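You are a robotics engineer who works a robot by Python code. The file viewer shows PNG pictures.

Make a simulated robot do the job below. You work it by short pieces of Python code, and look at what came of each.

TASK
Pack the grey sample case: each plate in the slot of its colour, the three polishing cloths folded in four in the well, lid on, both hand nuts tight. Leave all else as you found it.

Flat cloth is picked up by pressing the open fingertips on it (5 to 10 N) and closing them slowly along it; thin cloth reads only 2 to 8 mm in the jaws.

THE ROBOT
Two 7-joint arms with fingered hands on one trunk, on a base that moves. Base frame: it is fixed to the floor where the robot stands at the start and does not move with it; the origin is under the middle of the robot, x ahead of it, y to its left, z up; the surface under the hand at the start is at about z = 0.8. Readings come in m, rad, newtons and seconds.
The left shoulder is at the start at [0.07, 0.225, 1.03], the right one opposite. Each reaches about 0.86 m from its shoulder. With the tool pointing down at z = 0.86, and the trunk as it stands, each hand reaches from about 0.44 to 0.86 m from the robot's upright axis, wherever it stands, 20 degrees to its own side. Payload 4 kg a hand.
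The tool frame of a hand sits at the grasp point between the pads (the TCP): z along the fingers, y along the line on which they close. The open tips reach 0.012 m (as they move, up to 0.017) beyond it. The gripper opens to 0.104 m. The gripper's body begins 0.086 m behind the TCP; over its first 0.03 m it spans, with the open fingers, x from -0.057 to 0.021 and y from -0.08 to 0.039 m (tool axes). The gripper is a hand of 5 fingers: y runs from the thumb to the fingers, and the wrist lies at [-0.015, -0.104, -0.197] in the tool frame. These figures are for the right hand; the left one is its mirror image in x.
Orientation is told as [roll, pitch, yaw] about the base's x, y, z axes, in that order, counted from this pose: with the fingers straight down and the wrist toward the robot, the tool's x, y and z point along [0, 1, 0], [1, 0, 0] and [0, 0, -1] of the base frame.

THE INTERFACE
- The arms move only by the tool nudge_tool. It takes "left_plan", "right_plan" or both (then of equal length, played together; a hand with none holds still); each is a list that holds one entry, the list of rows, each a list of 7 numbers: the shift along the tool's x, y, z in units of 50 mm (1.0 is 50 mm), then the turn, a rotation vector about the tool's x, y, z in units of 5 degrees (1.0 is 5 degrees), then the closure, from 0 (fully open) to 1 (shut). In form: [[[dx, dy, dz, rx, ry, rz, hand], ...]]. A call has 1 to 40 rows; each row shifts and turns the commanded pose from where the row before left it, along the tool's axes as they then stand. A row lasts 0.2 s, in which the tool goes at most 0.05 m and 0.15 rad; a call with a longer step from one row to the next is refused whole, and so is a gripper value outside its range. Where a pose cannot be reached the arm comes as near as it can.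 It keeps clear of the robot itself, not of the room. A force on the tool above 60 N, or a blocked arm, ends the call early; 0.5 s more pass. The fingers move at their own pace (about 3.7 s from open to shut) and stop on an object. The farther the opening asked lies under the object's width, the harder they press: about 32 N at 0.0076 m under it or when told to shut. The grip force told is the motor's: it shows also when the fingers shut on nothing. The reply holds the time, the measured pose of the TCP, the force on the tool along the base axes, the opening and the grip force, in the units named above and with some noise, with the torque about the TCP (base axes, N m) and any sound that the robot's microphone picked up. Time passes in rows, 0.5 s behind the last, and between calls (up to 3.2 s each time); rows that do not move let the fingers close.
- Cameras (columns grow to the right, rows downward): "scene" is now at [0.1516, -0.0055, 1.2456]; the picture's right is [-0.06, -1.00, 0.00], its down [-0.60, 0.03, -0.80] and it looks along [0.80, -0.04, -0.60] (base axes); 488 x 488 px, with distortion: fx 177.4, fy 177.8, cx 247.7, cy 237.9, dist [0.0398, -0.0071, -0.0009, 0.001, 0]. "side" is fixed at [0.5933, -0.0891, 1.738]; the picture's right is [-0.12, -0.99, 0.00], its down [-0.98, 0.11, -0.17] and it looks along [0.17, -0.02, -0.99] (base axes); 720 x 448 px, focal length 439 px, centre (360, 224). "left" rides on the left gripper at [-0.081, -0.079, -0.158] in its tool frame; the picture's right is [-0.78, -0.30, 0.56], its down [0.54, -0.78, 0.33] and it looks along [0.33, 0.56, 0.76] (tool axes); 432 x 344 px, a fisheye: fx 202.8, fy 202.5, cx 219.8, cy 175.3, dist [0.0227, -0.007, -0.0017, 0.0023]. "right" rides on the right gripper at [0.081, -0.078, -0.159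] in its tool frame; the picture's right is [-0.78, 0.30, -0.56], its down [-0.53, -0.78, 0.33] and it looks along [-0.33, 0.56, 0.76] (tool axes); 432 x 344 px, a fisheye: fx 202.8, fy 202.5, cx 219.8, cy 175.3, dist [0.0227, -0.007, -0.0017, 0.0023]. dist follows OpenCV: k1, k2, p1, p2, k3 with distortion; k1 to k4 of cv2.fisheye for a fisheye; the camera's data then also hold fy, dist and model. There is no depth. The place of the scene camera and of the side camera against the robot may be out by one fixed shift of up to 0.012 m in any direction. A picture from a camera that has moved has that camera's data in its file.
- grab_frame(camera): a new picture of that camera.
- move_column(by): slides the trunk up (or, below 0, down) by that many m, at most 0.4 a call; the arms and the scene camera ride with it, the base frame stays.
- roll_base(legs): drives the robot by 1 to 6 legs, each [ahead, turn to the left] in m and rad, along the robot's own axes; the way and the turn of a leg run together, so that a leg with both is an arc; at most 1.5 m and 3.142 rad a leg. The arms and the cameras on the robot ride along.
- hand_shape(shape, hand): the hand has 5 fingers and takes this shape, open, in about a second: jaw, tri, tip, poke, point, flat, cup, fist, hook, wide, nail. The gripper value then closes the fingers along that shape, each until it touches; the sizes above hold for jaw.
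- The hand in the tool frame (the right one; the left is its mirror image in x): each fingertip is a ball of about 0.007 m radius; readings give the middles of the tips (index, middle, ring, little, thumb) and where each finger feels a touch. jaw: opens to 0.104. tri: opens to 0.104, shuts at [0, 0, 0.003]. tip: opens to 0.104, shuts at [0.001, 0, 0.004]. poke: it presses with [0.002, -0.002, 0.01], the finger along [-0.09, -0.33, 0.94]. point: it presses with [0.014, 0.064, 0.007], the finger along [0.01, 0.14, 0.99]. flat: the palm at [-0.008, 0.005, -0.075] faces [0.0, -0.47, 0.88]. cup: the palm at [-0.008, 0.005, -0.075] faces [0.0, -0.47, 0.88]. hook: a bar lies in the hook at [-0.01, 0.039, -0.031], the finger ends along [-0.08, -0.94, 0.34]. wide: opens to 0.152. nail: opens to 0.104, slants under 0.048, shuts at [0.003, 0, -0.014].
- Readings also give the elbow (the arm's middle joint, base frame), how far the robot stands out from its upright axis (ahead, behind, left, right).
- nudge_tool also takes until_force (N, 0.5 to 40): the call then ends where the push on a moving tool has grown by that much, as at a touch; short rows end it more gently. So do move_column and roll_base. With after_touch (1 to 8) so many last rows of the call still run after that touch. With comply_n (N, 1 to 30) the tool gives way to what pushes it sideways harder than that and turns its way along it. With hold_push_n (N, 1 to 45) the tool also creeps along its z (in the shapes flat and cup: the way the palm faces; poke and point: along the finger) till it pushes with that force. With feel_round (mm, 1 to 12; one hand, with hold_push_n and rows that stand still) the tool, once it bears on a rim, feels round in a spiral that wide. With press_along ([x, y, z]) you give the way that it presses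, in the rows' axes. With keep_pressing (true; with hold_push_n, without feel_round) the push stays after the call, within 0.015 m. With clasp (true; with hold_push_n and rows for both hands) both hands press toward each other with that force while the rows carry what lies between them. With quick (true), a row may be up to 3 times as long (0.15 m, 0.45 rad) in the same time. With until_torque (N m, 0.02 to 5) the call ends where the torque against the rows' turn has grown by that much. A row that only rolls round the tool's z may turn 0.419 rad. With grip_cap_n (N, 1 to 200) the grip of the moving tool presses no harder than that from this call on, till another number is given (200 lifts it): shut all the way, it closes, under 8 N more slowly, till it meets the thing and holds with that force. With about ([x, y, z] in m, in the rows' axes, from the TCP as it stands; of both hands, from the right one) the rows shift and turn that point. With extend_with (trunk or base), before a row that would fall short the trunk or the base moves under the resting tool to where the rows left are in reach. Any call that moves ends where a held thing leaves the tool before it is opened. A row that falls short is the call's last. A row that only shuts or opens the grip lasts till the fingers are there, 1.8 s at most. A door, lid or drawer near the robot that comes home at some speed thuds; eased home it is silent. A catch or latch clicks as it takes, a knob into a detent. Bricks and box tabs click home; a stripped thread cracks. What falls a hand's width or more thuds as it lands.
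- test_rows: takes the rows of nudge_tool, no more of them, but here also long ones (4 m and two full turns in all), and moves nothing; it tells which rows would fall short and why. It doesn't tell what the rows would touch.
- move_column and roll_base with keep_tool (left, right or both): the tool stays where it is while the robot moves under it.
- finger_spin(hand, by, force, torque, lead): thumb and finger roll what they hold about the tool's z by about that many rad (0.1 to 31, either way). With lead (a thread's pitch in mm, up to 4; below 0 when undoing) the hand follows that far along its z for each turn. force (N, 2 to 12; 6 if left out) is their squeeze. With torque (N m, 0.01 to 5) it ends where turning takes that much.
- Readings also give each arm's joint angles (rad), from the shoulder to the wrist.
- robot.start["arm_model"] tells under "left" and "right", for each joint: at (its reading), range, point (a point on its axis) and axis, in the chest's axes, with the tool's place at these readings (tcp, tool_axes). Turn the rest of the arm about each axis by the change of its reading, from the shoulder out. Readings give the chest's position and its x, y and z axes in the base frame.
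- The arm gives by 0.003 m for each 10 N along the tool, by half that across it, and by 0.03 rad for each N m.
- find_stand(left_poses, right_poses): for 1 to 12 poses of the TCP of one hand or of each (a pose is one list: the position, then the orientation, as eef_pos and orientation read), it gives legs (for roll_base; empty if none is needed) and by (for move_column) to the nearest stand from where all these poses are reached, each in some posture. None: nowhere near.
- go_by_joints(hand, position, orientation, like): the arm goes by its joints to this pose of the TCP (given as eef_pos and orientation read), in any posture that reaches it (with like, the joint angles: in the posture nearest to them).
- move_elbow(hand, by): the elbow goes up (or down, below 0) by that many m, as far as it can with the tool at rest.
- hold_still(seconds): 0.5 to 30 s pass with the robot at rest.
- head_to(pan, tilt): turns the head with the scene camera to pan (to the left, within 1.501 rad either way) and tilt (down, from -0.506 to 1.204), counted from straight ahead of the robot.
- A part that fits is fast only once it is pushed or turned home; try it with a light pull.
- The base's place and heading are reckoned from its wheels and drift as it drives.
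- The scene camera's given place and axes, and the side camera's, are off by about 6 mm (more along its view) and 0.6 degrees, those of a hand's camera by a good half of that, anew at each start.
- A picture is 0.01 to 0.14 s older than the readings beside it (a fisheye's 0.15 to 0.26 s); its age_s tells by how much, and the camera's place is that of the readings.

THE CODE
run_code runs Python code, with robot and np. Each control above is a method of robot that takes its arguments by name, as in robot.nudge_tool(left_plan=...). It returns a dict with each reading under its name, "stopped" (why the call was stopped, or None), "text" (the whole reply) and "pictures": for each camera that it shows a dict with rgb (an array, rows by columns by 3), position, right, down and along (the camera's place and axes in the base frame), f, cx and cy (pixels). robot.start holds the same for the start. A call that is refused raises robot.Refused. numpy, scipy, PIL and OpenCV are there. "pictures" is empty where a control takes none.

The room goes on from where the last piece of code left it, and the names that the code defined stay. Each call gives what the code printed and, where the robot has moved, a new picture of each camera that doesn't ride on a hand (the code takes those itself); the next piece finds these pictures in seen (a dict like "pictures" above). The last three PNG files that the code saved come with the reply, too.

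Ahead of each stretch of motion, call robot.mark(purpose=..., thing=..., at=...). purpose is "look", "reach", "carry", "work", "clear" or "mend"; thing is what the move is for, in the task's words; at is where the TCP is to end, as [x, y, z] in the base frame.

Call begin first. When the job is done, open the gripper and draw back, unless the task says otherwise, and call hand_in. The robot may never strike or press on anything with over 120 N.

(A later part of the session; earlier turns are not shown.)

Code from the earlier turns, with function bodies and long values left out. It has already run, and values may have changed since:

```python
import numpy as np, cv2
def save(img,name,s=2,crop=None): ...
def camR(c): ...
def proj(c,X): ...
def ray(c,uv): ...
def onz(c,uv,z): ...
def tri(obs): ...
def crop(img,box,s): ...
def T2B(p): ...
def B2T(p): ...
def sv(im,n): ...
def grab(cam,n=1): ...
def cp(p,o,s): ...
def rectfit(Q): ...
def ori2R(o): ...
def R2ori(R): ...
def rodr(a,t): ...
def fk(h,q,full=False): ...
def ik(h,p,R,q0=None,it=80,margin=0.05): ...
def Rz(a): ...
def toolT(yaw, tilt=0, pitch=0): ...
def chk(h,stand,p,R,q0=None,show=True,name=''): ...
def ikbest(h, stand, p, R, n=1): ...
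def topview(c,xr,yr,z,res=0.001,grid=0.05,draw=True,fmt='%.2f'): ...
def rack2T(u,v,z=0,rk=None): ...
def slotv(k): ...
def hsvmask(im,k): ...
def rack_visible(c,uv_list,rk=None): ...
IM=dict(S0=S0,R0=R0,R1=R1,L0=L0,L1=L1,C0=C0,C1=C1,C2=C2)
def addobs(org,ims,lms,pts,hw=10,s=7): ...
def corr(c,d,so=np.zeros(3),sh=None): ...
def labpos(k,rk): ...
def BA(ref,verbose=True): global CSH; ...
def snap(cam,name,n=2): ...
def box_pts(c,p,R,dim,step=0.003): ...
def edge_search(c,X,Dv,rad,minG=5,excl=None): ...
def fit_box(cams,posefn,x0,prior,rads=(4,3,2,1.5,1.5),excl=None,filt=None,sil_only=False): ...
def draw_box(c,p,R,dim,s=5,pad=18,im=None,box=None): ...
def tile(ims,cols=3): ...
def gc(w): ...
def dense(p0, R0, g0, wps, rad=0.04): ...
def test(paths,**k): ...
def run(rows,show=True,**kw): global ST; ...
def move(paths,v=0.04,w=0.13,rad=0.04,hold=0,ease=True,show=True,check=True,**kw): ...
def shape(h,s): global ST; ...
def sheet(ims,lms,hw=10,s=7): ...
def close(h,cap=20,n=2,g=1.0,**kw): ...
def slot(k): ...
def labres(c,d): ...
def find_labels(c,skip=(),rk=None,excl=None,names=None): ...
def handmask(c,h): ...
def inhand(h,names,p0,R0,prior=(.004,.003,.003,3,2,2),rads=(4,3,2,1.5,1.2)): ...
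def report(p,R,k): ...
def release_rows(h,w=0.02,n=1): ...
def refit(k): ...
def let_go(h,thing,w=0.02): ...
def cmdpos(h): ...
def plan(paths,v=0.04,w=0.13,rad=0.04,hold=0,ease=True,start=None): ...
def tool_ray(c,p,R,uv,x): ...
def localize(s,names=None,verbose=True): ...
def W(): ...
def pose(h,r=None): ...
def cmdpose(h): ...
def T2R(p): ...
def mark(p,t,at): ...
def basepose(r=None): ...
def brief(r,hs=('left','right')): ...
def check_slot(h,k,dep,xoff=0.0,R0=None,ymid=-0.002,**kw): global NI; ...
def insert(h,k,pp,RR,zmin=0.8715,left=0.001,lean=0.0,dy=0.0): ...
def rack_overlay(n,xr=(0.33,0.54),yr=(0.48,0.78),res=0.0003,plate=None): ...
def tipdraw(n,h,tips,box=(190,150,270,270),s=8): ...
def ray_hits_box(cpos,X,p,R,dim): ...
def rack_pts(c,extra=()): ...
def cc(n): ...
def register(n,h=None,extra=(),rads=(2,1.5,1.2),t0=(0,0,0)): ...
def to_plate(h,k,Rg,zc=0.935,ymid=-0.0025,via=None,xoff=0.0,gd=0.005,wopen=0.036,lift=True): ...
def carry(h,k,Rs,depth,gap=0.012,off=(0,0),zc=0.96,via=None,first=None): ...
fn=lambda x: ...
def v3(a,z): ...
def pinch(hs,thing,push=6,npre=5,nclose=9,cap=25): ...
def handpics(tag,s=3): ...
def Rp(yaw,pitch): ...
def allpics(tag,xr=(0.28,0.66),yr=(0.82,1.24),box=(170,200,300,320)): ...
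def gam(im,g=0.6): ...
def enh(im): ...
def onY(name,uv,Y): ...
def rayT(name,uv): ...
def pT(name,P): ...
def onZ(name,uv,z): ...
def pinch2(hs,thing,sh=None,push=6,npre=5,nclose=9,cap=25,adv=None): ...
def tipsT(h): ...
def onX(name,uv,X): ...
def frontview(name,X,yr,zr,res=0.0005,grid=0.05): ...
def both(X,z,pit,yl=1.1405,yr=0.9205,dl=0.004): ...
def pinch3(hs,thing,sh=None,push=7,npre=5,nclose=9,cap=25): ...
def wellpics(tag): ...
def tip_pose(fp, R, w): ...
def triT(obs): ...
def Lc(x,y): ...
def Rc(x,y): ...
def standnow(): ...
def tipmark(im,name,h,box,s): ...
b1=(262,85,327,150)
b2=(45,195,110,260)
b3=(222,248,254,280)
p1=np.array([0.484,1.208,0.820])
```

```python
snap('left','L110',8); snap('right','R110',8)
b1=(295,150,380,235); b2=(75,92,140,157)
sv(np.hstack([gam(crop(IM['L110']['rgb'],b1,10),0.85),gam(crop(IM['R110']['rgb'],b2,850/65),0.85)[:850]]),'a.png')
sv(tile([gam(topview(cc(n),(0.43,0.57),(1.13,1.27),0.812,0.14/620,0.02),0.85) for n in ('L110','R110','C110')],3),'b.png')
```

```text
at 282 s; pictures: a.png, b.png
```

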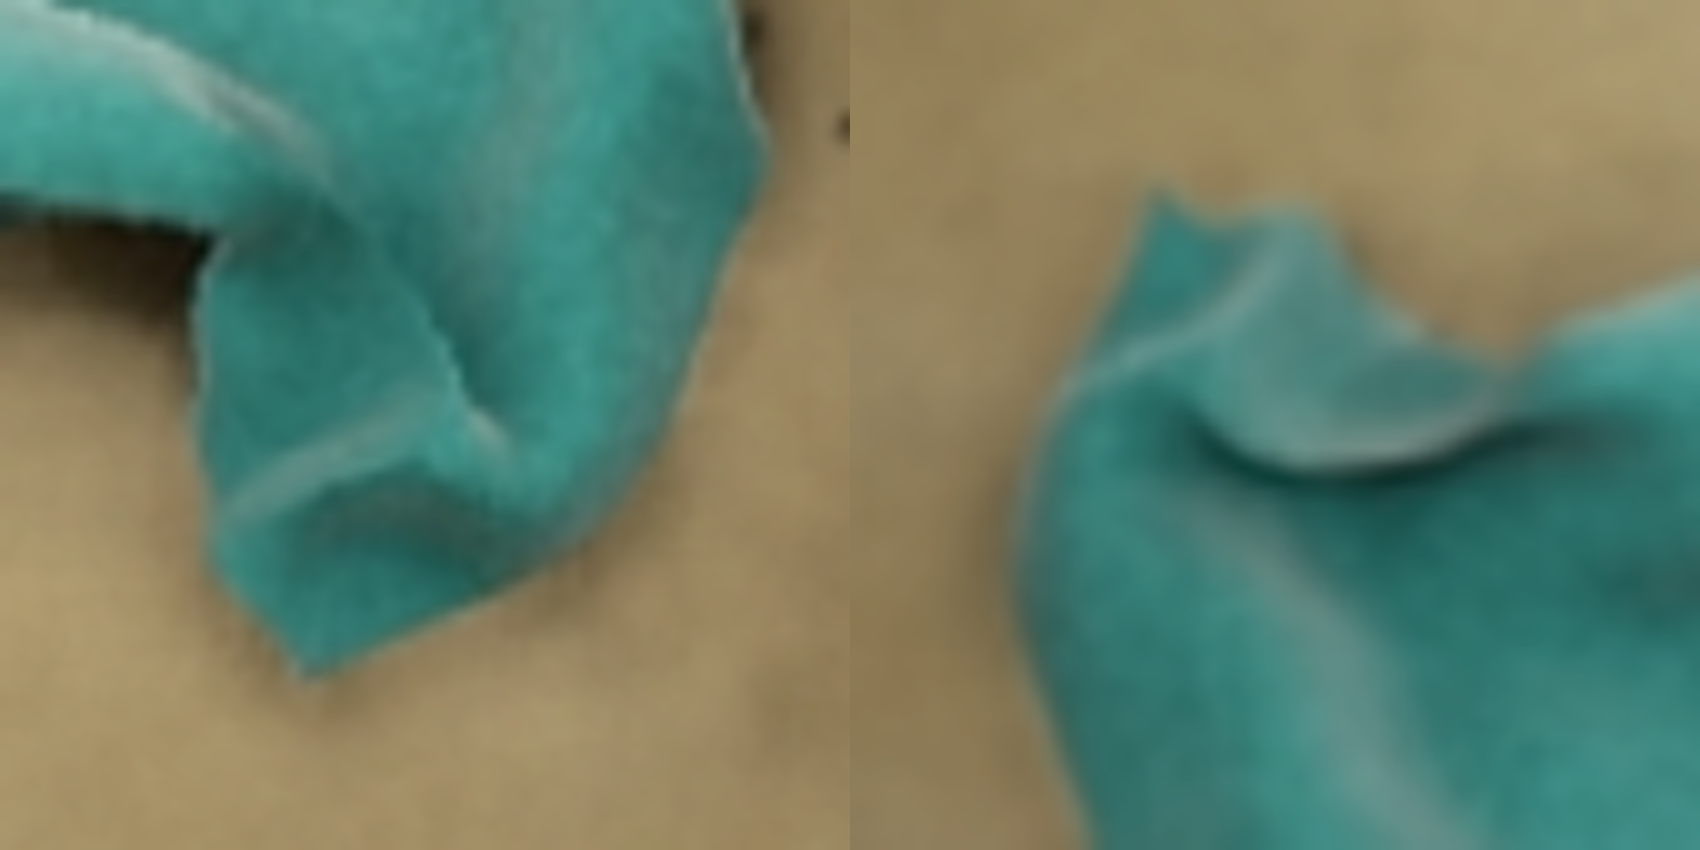

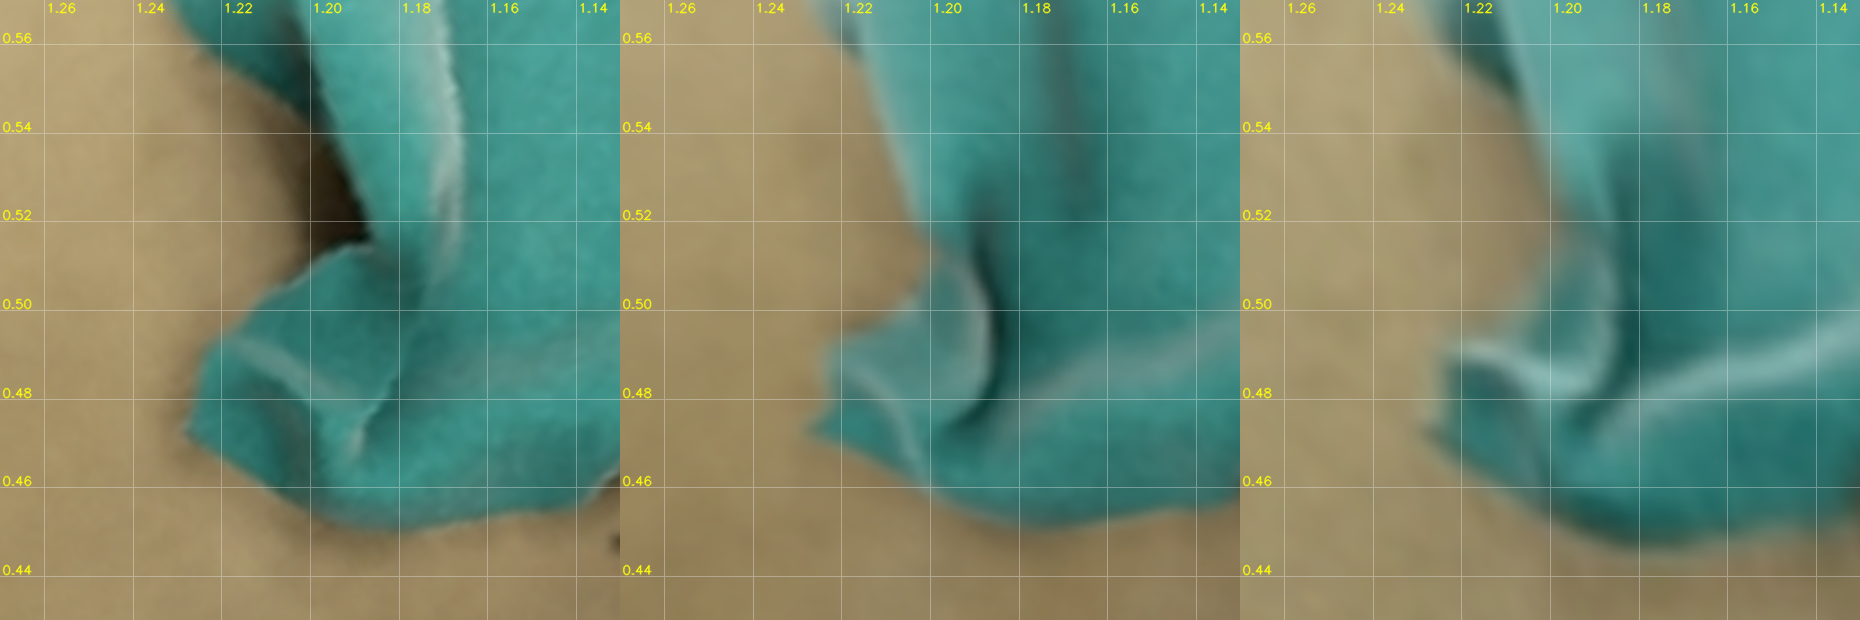

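```python
pL=np.array([0.6587,1.228,0.823]); RL=toolT(-68); pR=np.array([0.481,1.203,0.828]); RR=toolT(88)
path={'left':[((0.645,1.26,0.885),toolT(-60),gc(0.031)),(pL+[0,0.003,0.025],RL,gc(0.031)),(pL,RL,gc(0.031))],
      'right':[((0.50,1.11,0.90),toolT(75),gc(0.026)),(pR+[0,-0.003,0.03],RR,gc(0.026)),(pR,RR,gc(0.026))]}
mark('reach','teal polishing cloth',pR)
move(path,v=0.03,rad=0.025,hold=2)
def closeups(tag,s=5.25):
    snap('left','L'+tag,4); snap('right','R'+tag,4)
    bl=(170,130,330,290); br=(110,130,270,290)
    sv(np.hstack([tipmark(gam(crop(IM['L'+tag]['rgb'],bl,s),0.85),'L'+tag,'left',bl,s),tipmark(gam(crop(IM['R'+tag]['rgb'],br,s),0.85),'R'+tag,'right',br,s)]),'a.png')
closeups('111')
```

```text
t 285.1 stopped: None base [-0.003   0.988   0.5697] chest z 1.1035
left T [0.6587 1.2287 0.8225] oriT [ -0.1  -0.1 -67.8] F_T [ 1.1 -0.4 -0.2] M [0.03 0.01 0.11] open 0.0316 grip 0.1 q [ 1.13  0.6  -0.92  0.99  1.59 -1.31 -0.99] elb [0.32 1.38 1.  ]
right T [0.481  1.2031 0.8273] oriT [-0.1 -0.1 87.9] F_T [1.1 0.7 0.4] M [-0.13  0.13  0.2 ] open 0.0248 grip 0.0 q [ 1.28 -0.06 -1.43  1.26  1.42 -1.   -0.28] elb [0.38 0.79 1.01]
  > left_mean force: [0.5, -0.86, -0.29]
  > right_mean force: [1.3, 0.07, 0.33]
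at 285 s; pictures: scene, side, a.png
```

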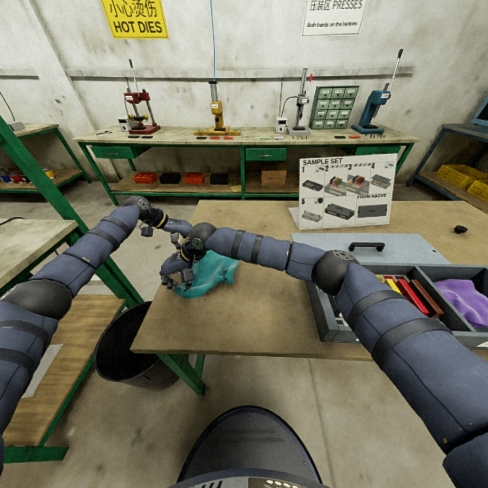

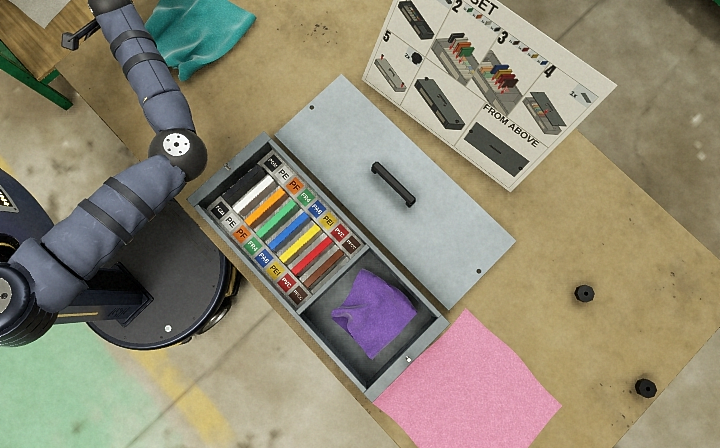

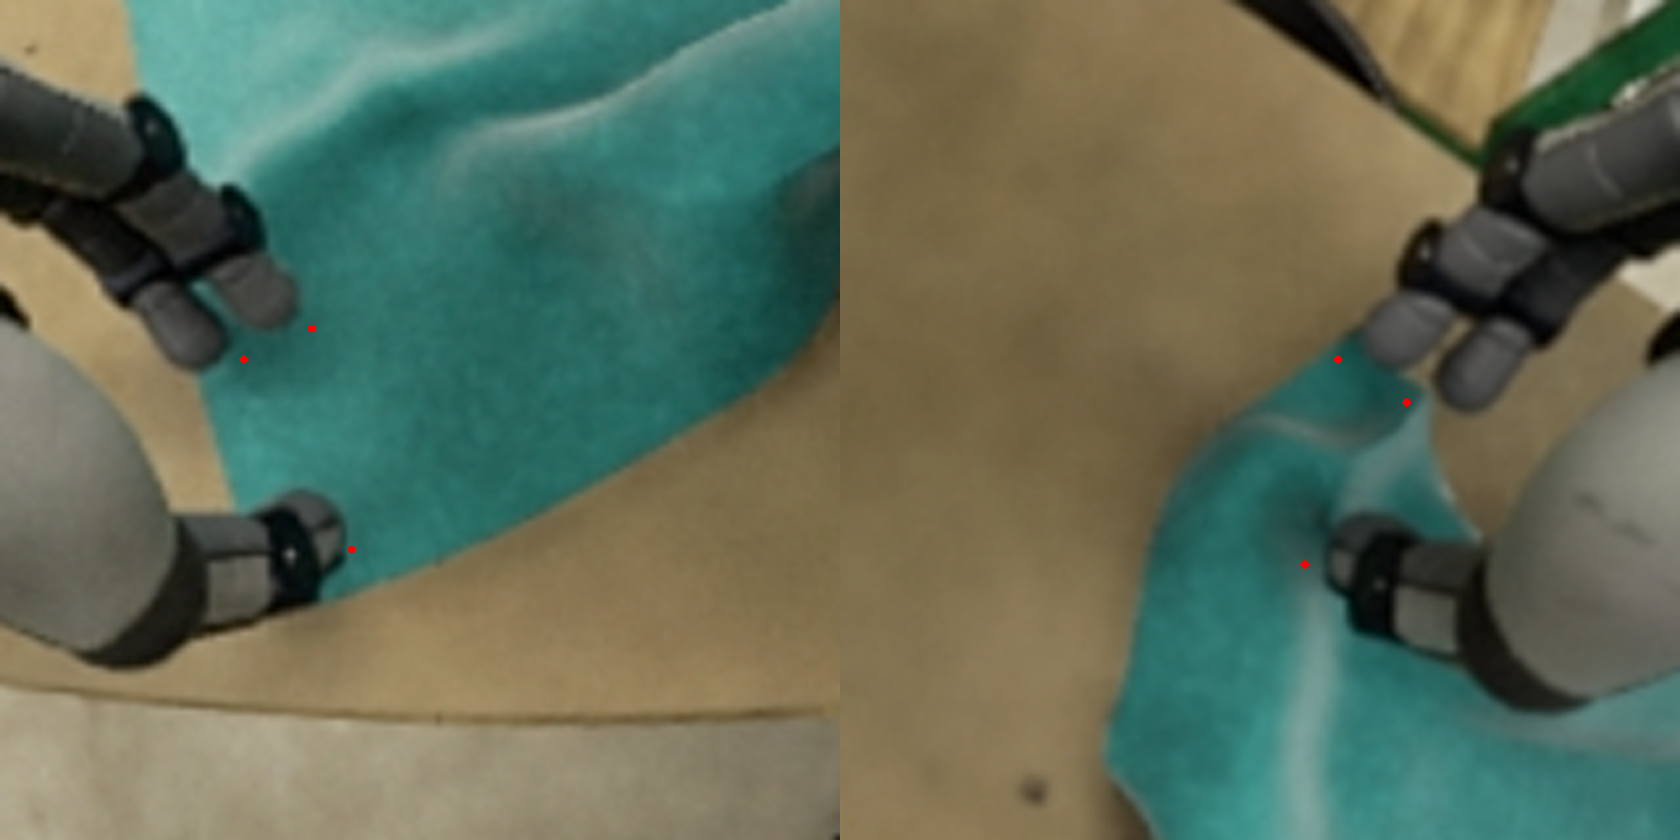

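```python
pinch3(['left','right'],'teal polishing cloth',sh={'left':(-0.001,0.003,-0.003),'right':(0,0.001,-0.008)},push=6,npre=5,nclose=7)
closeups('112')
```

```text
t 289.4 stopped: None base [-0.003   0.988   0.5697] chest z 1.1035
left T [0.657  1.2308 0.8128] oriT [  0.2  -0.2 -67.8] F_T [-0.5  2.1  5.9] M [-0.35 -0.02  0.09] open 0.0 grip 25.0 q [ 1.12  0.6  -0.91  0.98  1.58 -1.29 -1.01] elb [0.32 1.38 0.99]
right T [0.4793 1.2041 0.8137] oriT [-0.3 -0.3 87.9] F_T [1.3 1.5 5.7] M [-0.16 -0.01  0.08] open 0.0 grip 26.0 q [ 1.26 -0.06 -1.44  1.24  1.4  -0.98 -0.3 ] elb [0.38 0.79 1.  ]
  > left_mean force: [1.46, 1.11, 4.85]
  > right_mean force: [2.01, -0.3, 5.16]
left [[0.6502, 1.2259, 0.8087], [0.667, 1.2303, 0.8088], [0.6565, 1.2392, 0.8093]]
right [[0.4693, 1.2054, 0.8105], [0.488, 1.2057, 0.8095], [0.4802, 1.1963, 0.8107]]
at 289 s; pictures: scene, side, a.png
```

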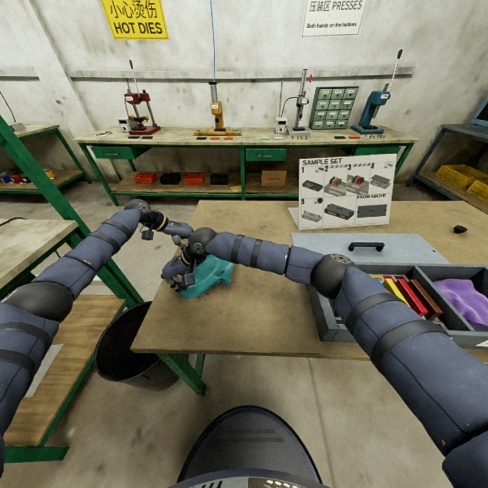

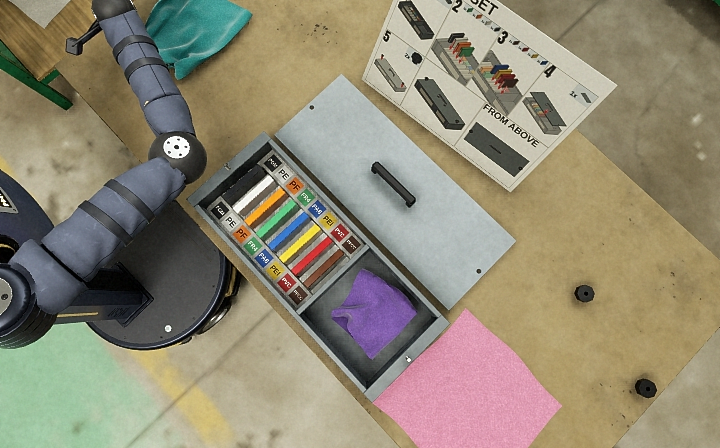

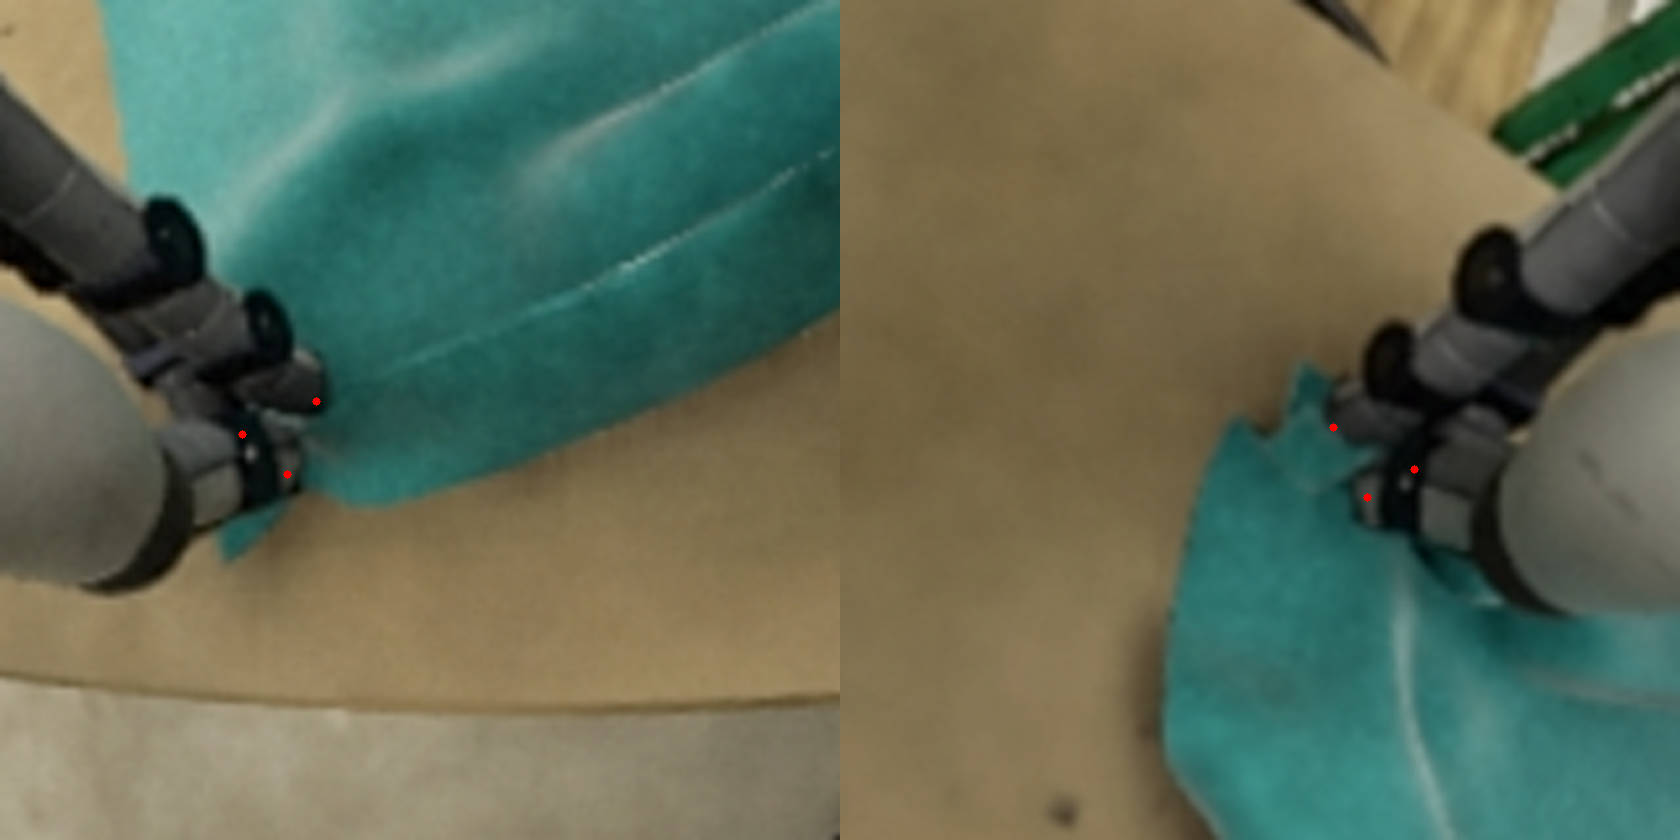

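```python
path={'left':[((0.662,1.215,0.90),toolT(-68),None),((0.672,1.17,1.07),toolT(-70,0,-8),None)],
      'right':[((0.472,1.195,0.90),toolT(88),None),((0.464,1.155,1.07),toolT(88,0,-8),None)]}
print(test(path))
```

```text
9 rows; every row is in reach
True
at 289 s; pictures: scene, side
```

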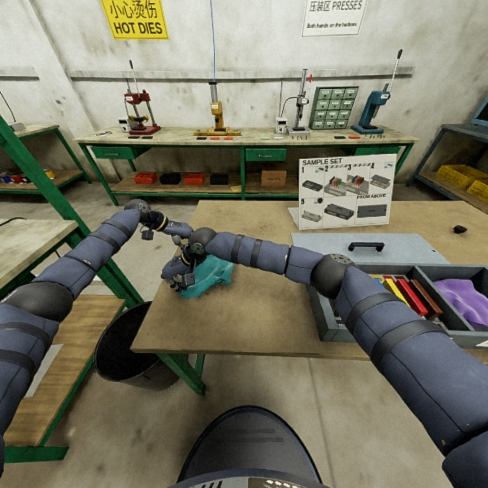

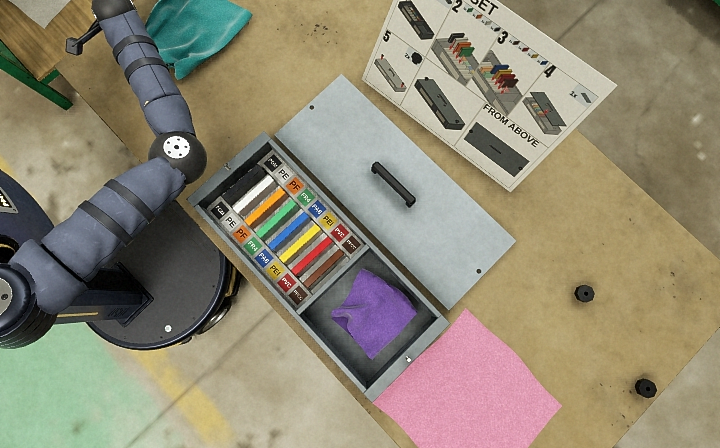

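```python
path={'left':[((0.662,1.215,0.90),toolT(-68),None),((0.672,1.17,1.085),toolT(-70,0,-8),None)],
      'right':[((0.472,1.195,0.90),toolT(88),None),((0.464,1.155,1.085),toolT(88,0,-8),None)]}
mark('carry','teal polishing cloth',path['right'][-1][0])
move(path,v=0.025,rad=0.04,hold=3)
c=snap('left','L113',3); d=snap('right','R113',3); snap('scene','C113',4); snap('side','S113',4)
sv(np.hstack([crop(c['rgb'],(0,0,432,344),2),crop(d['rgb'],(0,0,432,344),2)]),'a.png')
sv(np.hstack([crop(IM['C113']['rgb'],(130,150,270,310),5),crop(IM['S113']['rgb'],(40,0,220,160),5)]),'b.png')
```

```text
t 292.9 stopped: None base [-0.003   0.988   0.5697] chest z 1.1034
left T [0.672  1.1701 1.0859] oriT [ -0.4  -8.  -70. ] F_T [-4.9 -2.7  0.2] M [ 0.25 -0.2   0.2 ] open 0.0 grip 25.1 q [ 1.58  0.44 -0.84  0.83  1.67 -1.6  -0.81] elb [0.36 1.33 1.12]
right T [0.4651 1.1549 1.0863] oriT [-0.1 -7.9 88.2] F_T [ 5.   2.5 -1.7] M [-0.06 -0.23 -0.03] open 0.0 grip 25.3 q [ 1.7   0.12 -1.22  1.45  1.78 -1.17 -0.16] elb [0.39 0.73 1.15]
  > left_mean force: [-5.1, 2.11, 0.21]
  > right_mean force: [4.76, -2.79, -1.72]
at 293 s; pictures: scene, side, a.png, b.png
```

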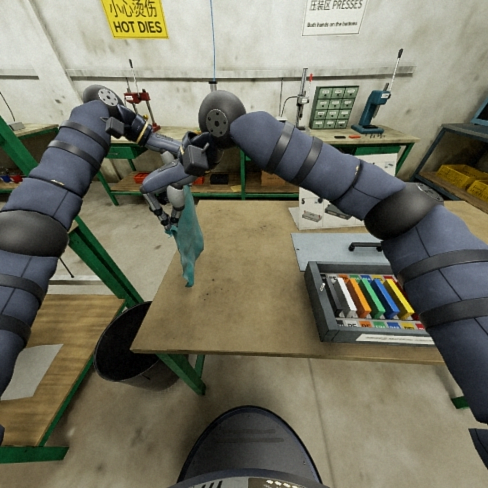

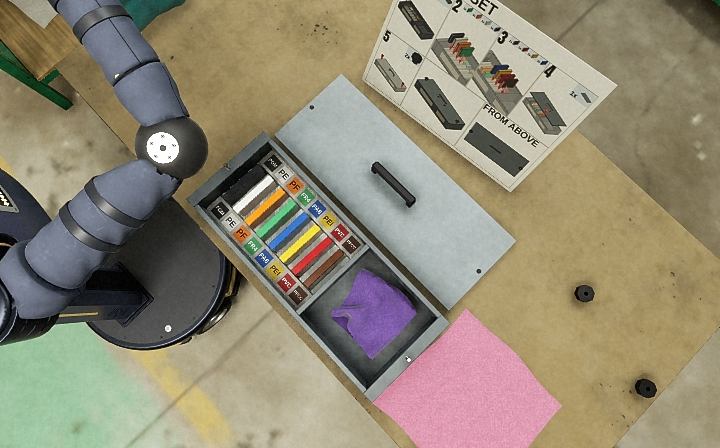

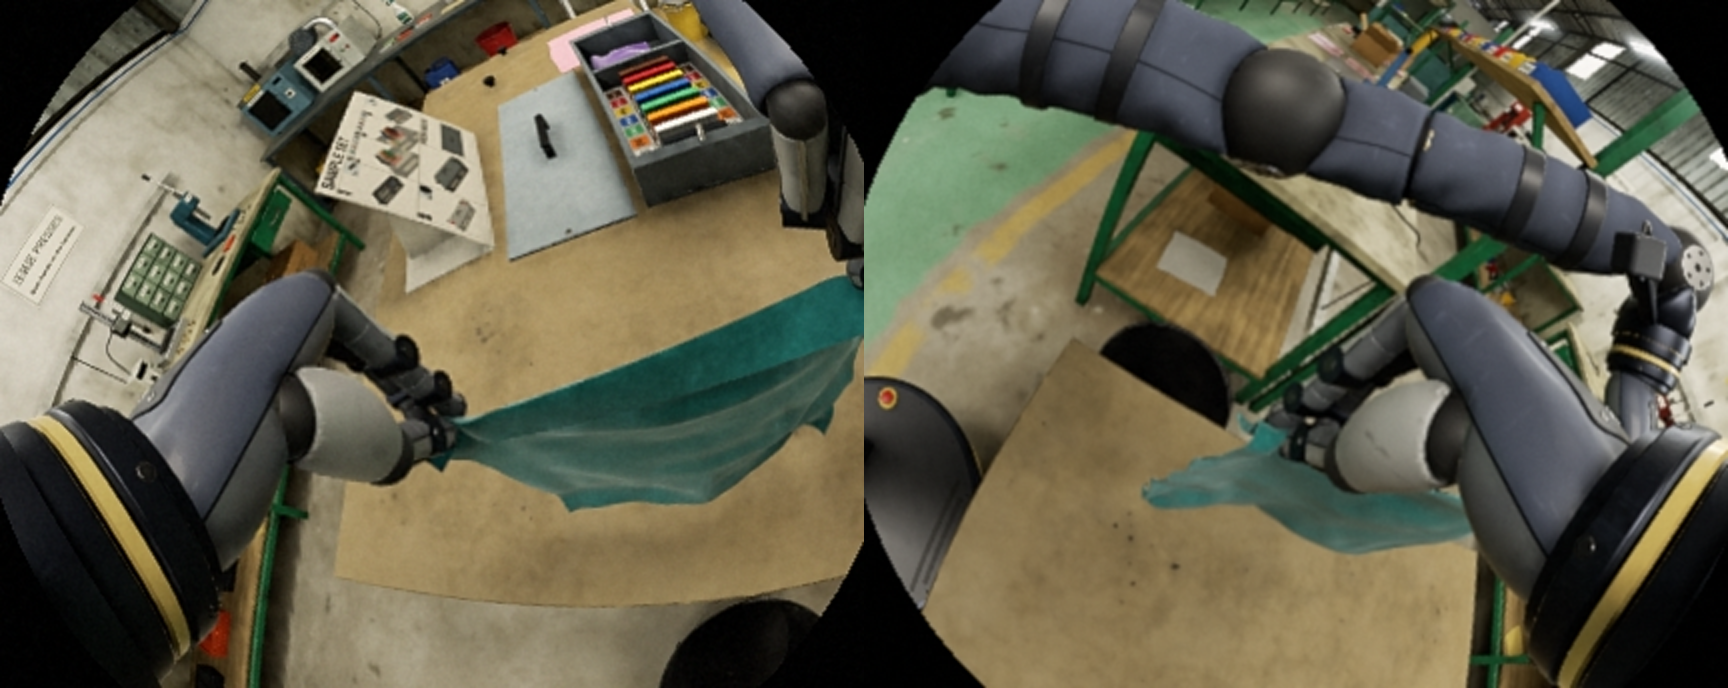

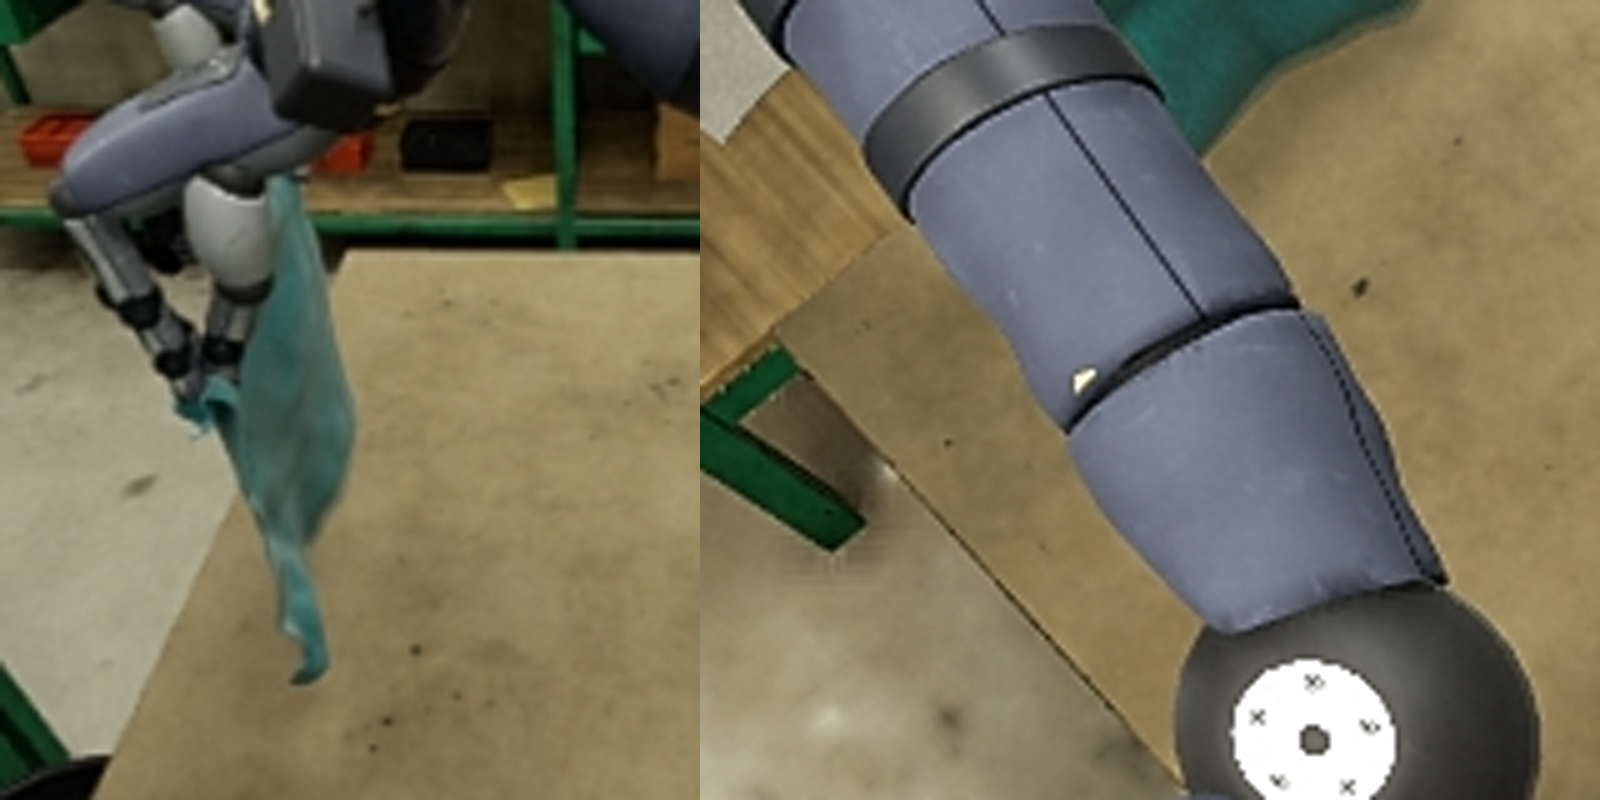

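```python
print('B',triT([('C113',(189.5,286.5)),('R113',(140.5,247)),('L113',(412.5,217))]))
pl=pose('left')[0]; pr=pose('right')[0]; nrm=np.cross(pl-pr,[0,0,1]); nrm/=np.linalg.norm(nrm)
def onP(name,uv,p0,n):
    o,d=rayT(name,uv); return (o+d*((p0-o)@n)/(d@n)).round(4)
print('A',onP('L113',(285,255.5),pl,nrm))
for uv in [(300,215),(360,197),(420,172)]: print('hem',onP('L113',uv,pl+[0,0.006,0],nrm))
sv(gam(crop(IM['L113']['rgb'],(200,120,432,270),7),0.75),'a.png')
sv(gam(crop(IM['R113']['rgb'],(125,180,315,290),8),0.75),'b.png')
```

```text
B (array([0.4499, 1.1601, 0.8689]), [0.0021, 0.0063, 0.0071])
A [0.7153 1.1733 0.7693]
hem [0.6075 1.1714 1.0362]
hem [0.5443 1.1667 1.0347]
hem [0.4777 1.1618 1.0401]
at 293 s; pictures: a.png, b.png
```

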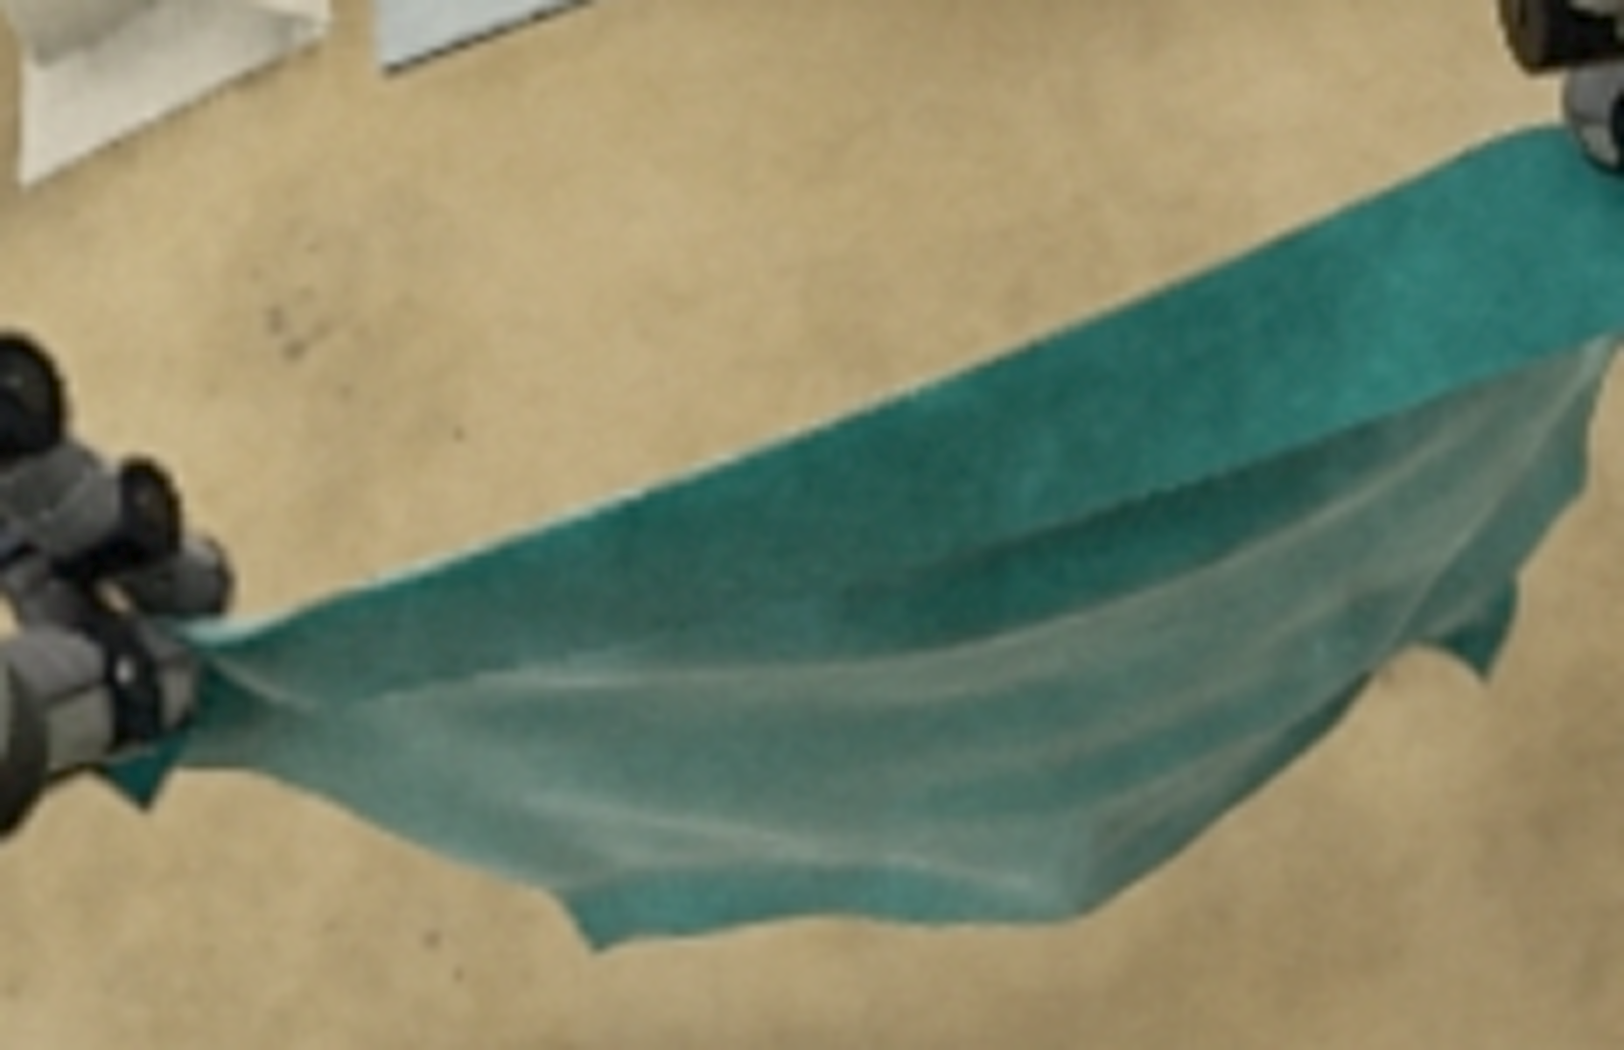

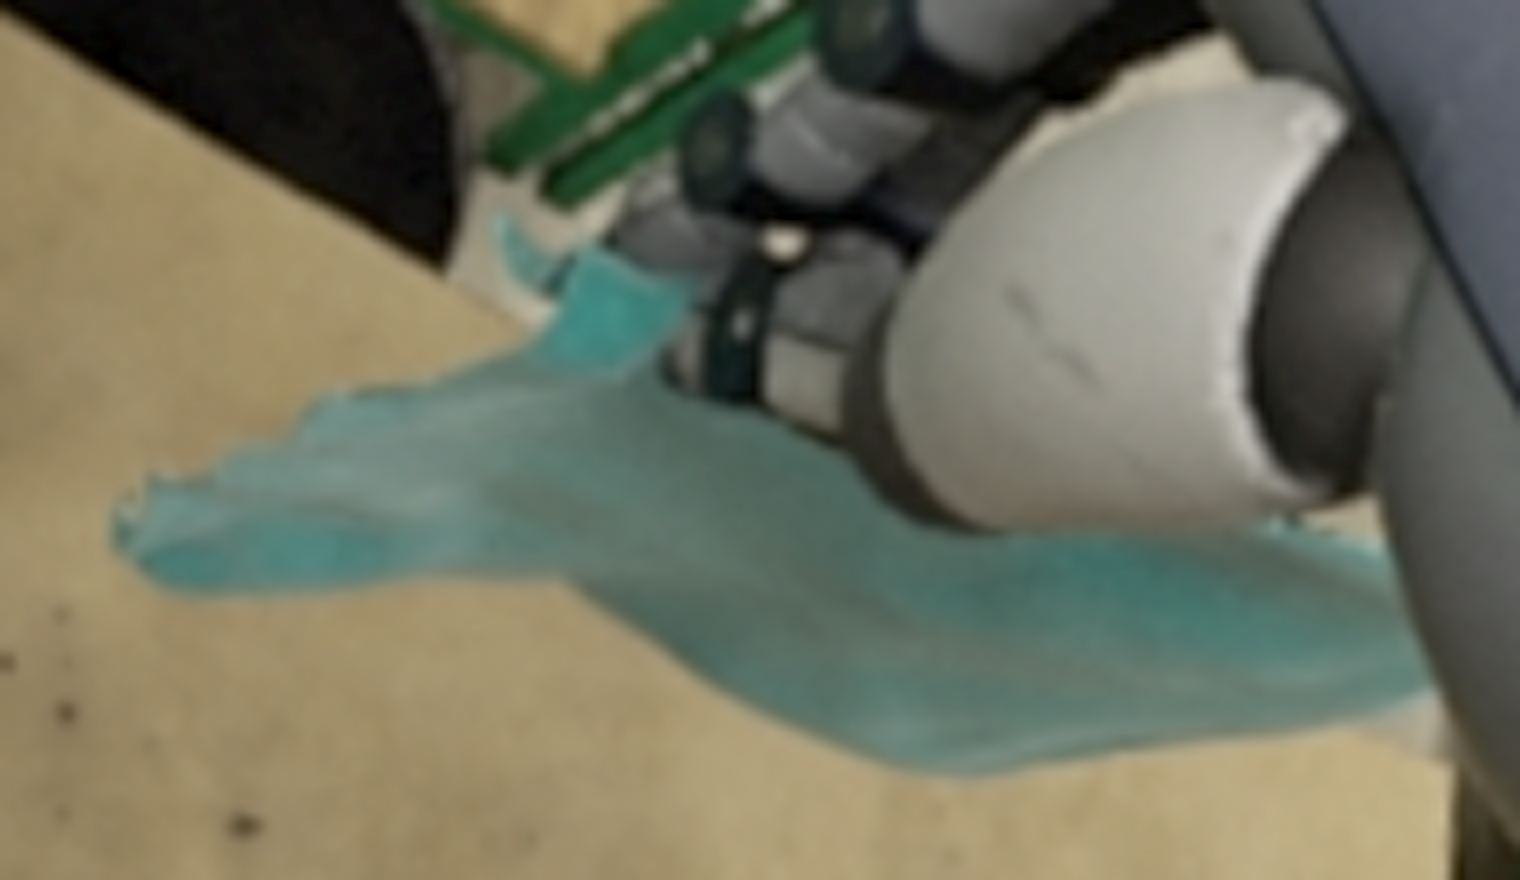

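```python
def pair(Y,z,pit=0,xl=0.668,xr=0.467,dy=0.003): return ((xl,Y+dy,z),toolT(-72,0,pit),None),((xr,Y-dy,z),toolT(88,0,pit),None)
W_=[pair(1.225,1.07,-6),pair(1.215,1.02,-4),pair(1.01,0.855),pair(0.955,0.824)]
path={'left':[w[0] for w in W_],'right':[w[1] for w in W_]}
mark('carry','teal polishing cloth',path['right'][-1][0])
move(path,v=0.025,rad=0.025,hold=3)
allpics('114',(0.38,0.78),(0.88,1.28))
```

```text
t 298.0 stopped: None base [-0.003   0.988   0.5697] chest z 1.1042
left T [0.668  0.958  0.8239] oriT [ -0.1   0.1 -72.1] F_T [-0.8 -0.2  3.6] M [0.19 0.07 0.21] open 0.0 grip 24.5 q [ 1.23  0.07 -1.04  0.8   1.4  -1.16 -0.73] elb [0.37 1.21 1.  ]
right T [0.4664 0.952  0.8239] oriT [ 0.2  0.1 87.8] F_T [1.9 1.4 3.2] M [-0.36 -0.09  0.09] open 0.0 grip 24.8 q [ 1.38  0.69 -1.58  1.84  1.67 -0.89 -0.47] elb [0.33 0.56 1.05]
  > left_mean force: [-0.56, 0.43, 3.36]
  > right_mean force: [2.29, -0.57, 2.9]
at 298 s; pictures: scene, side, a.png, b.png
```

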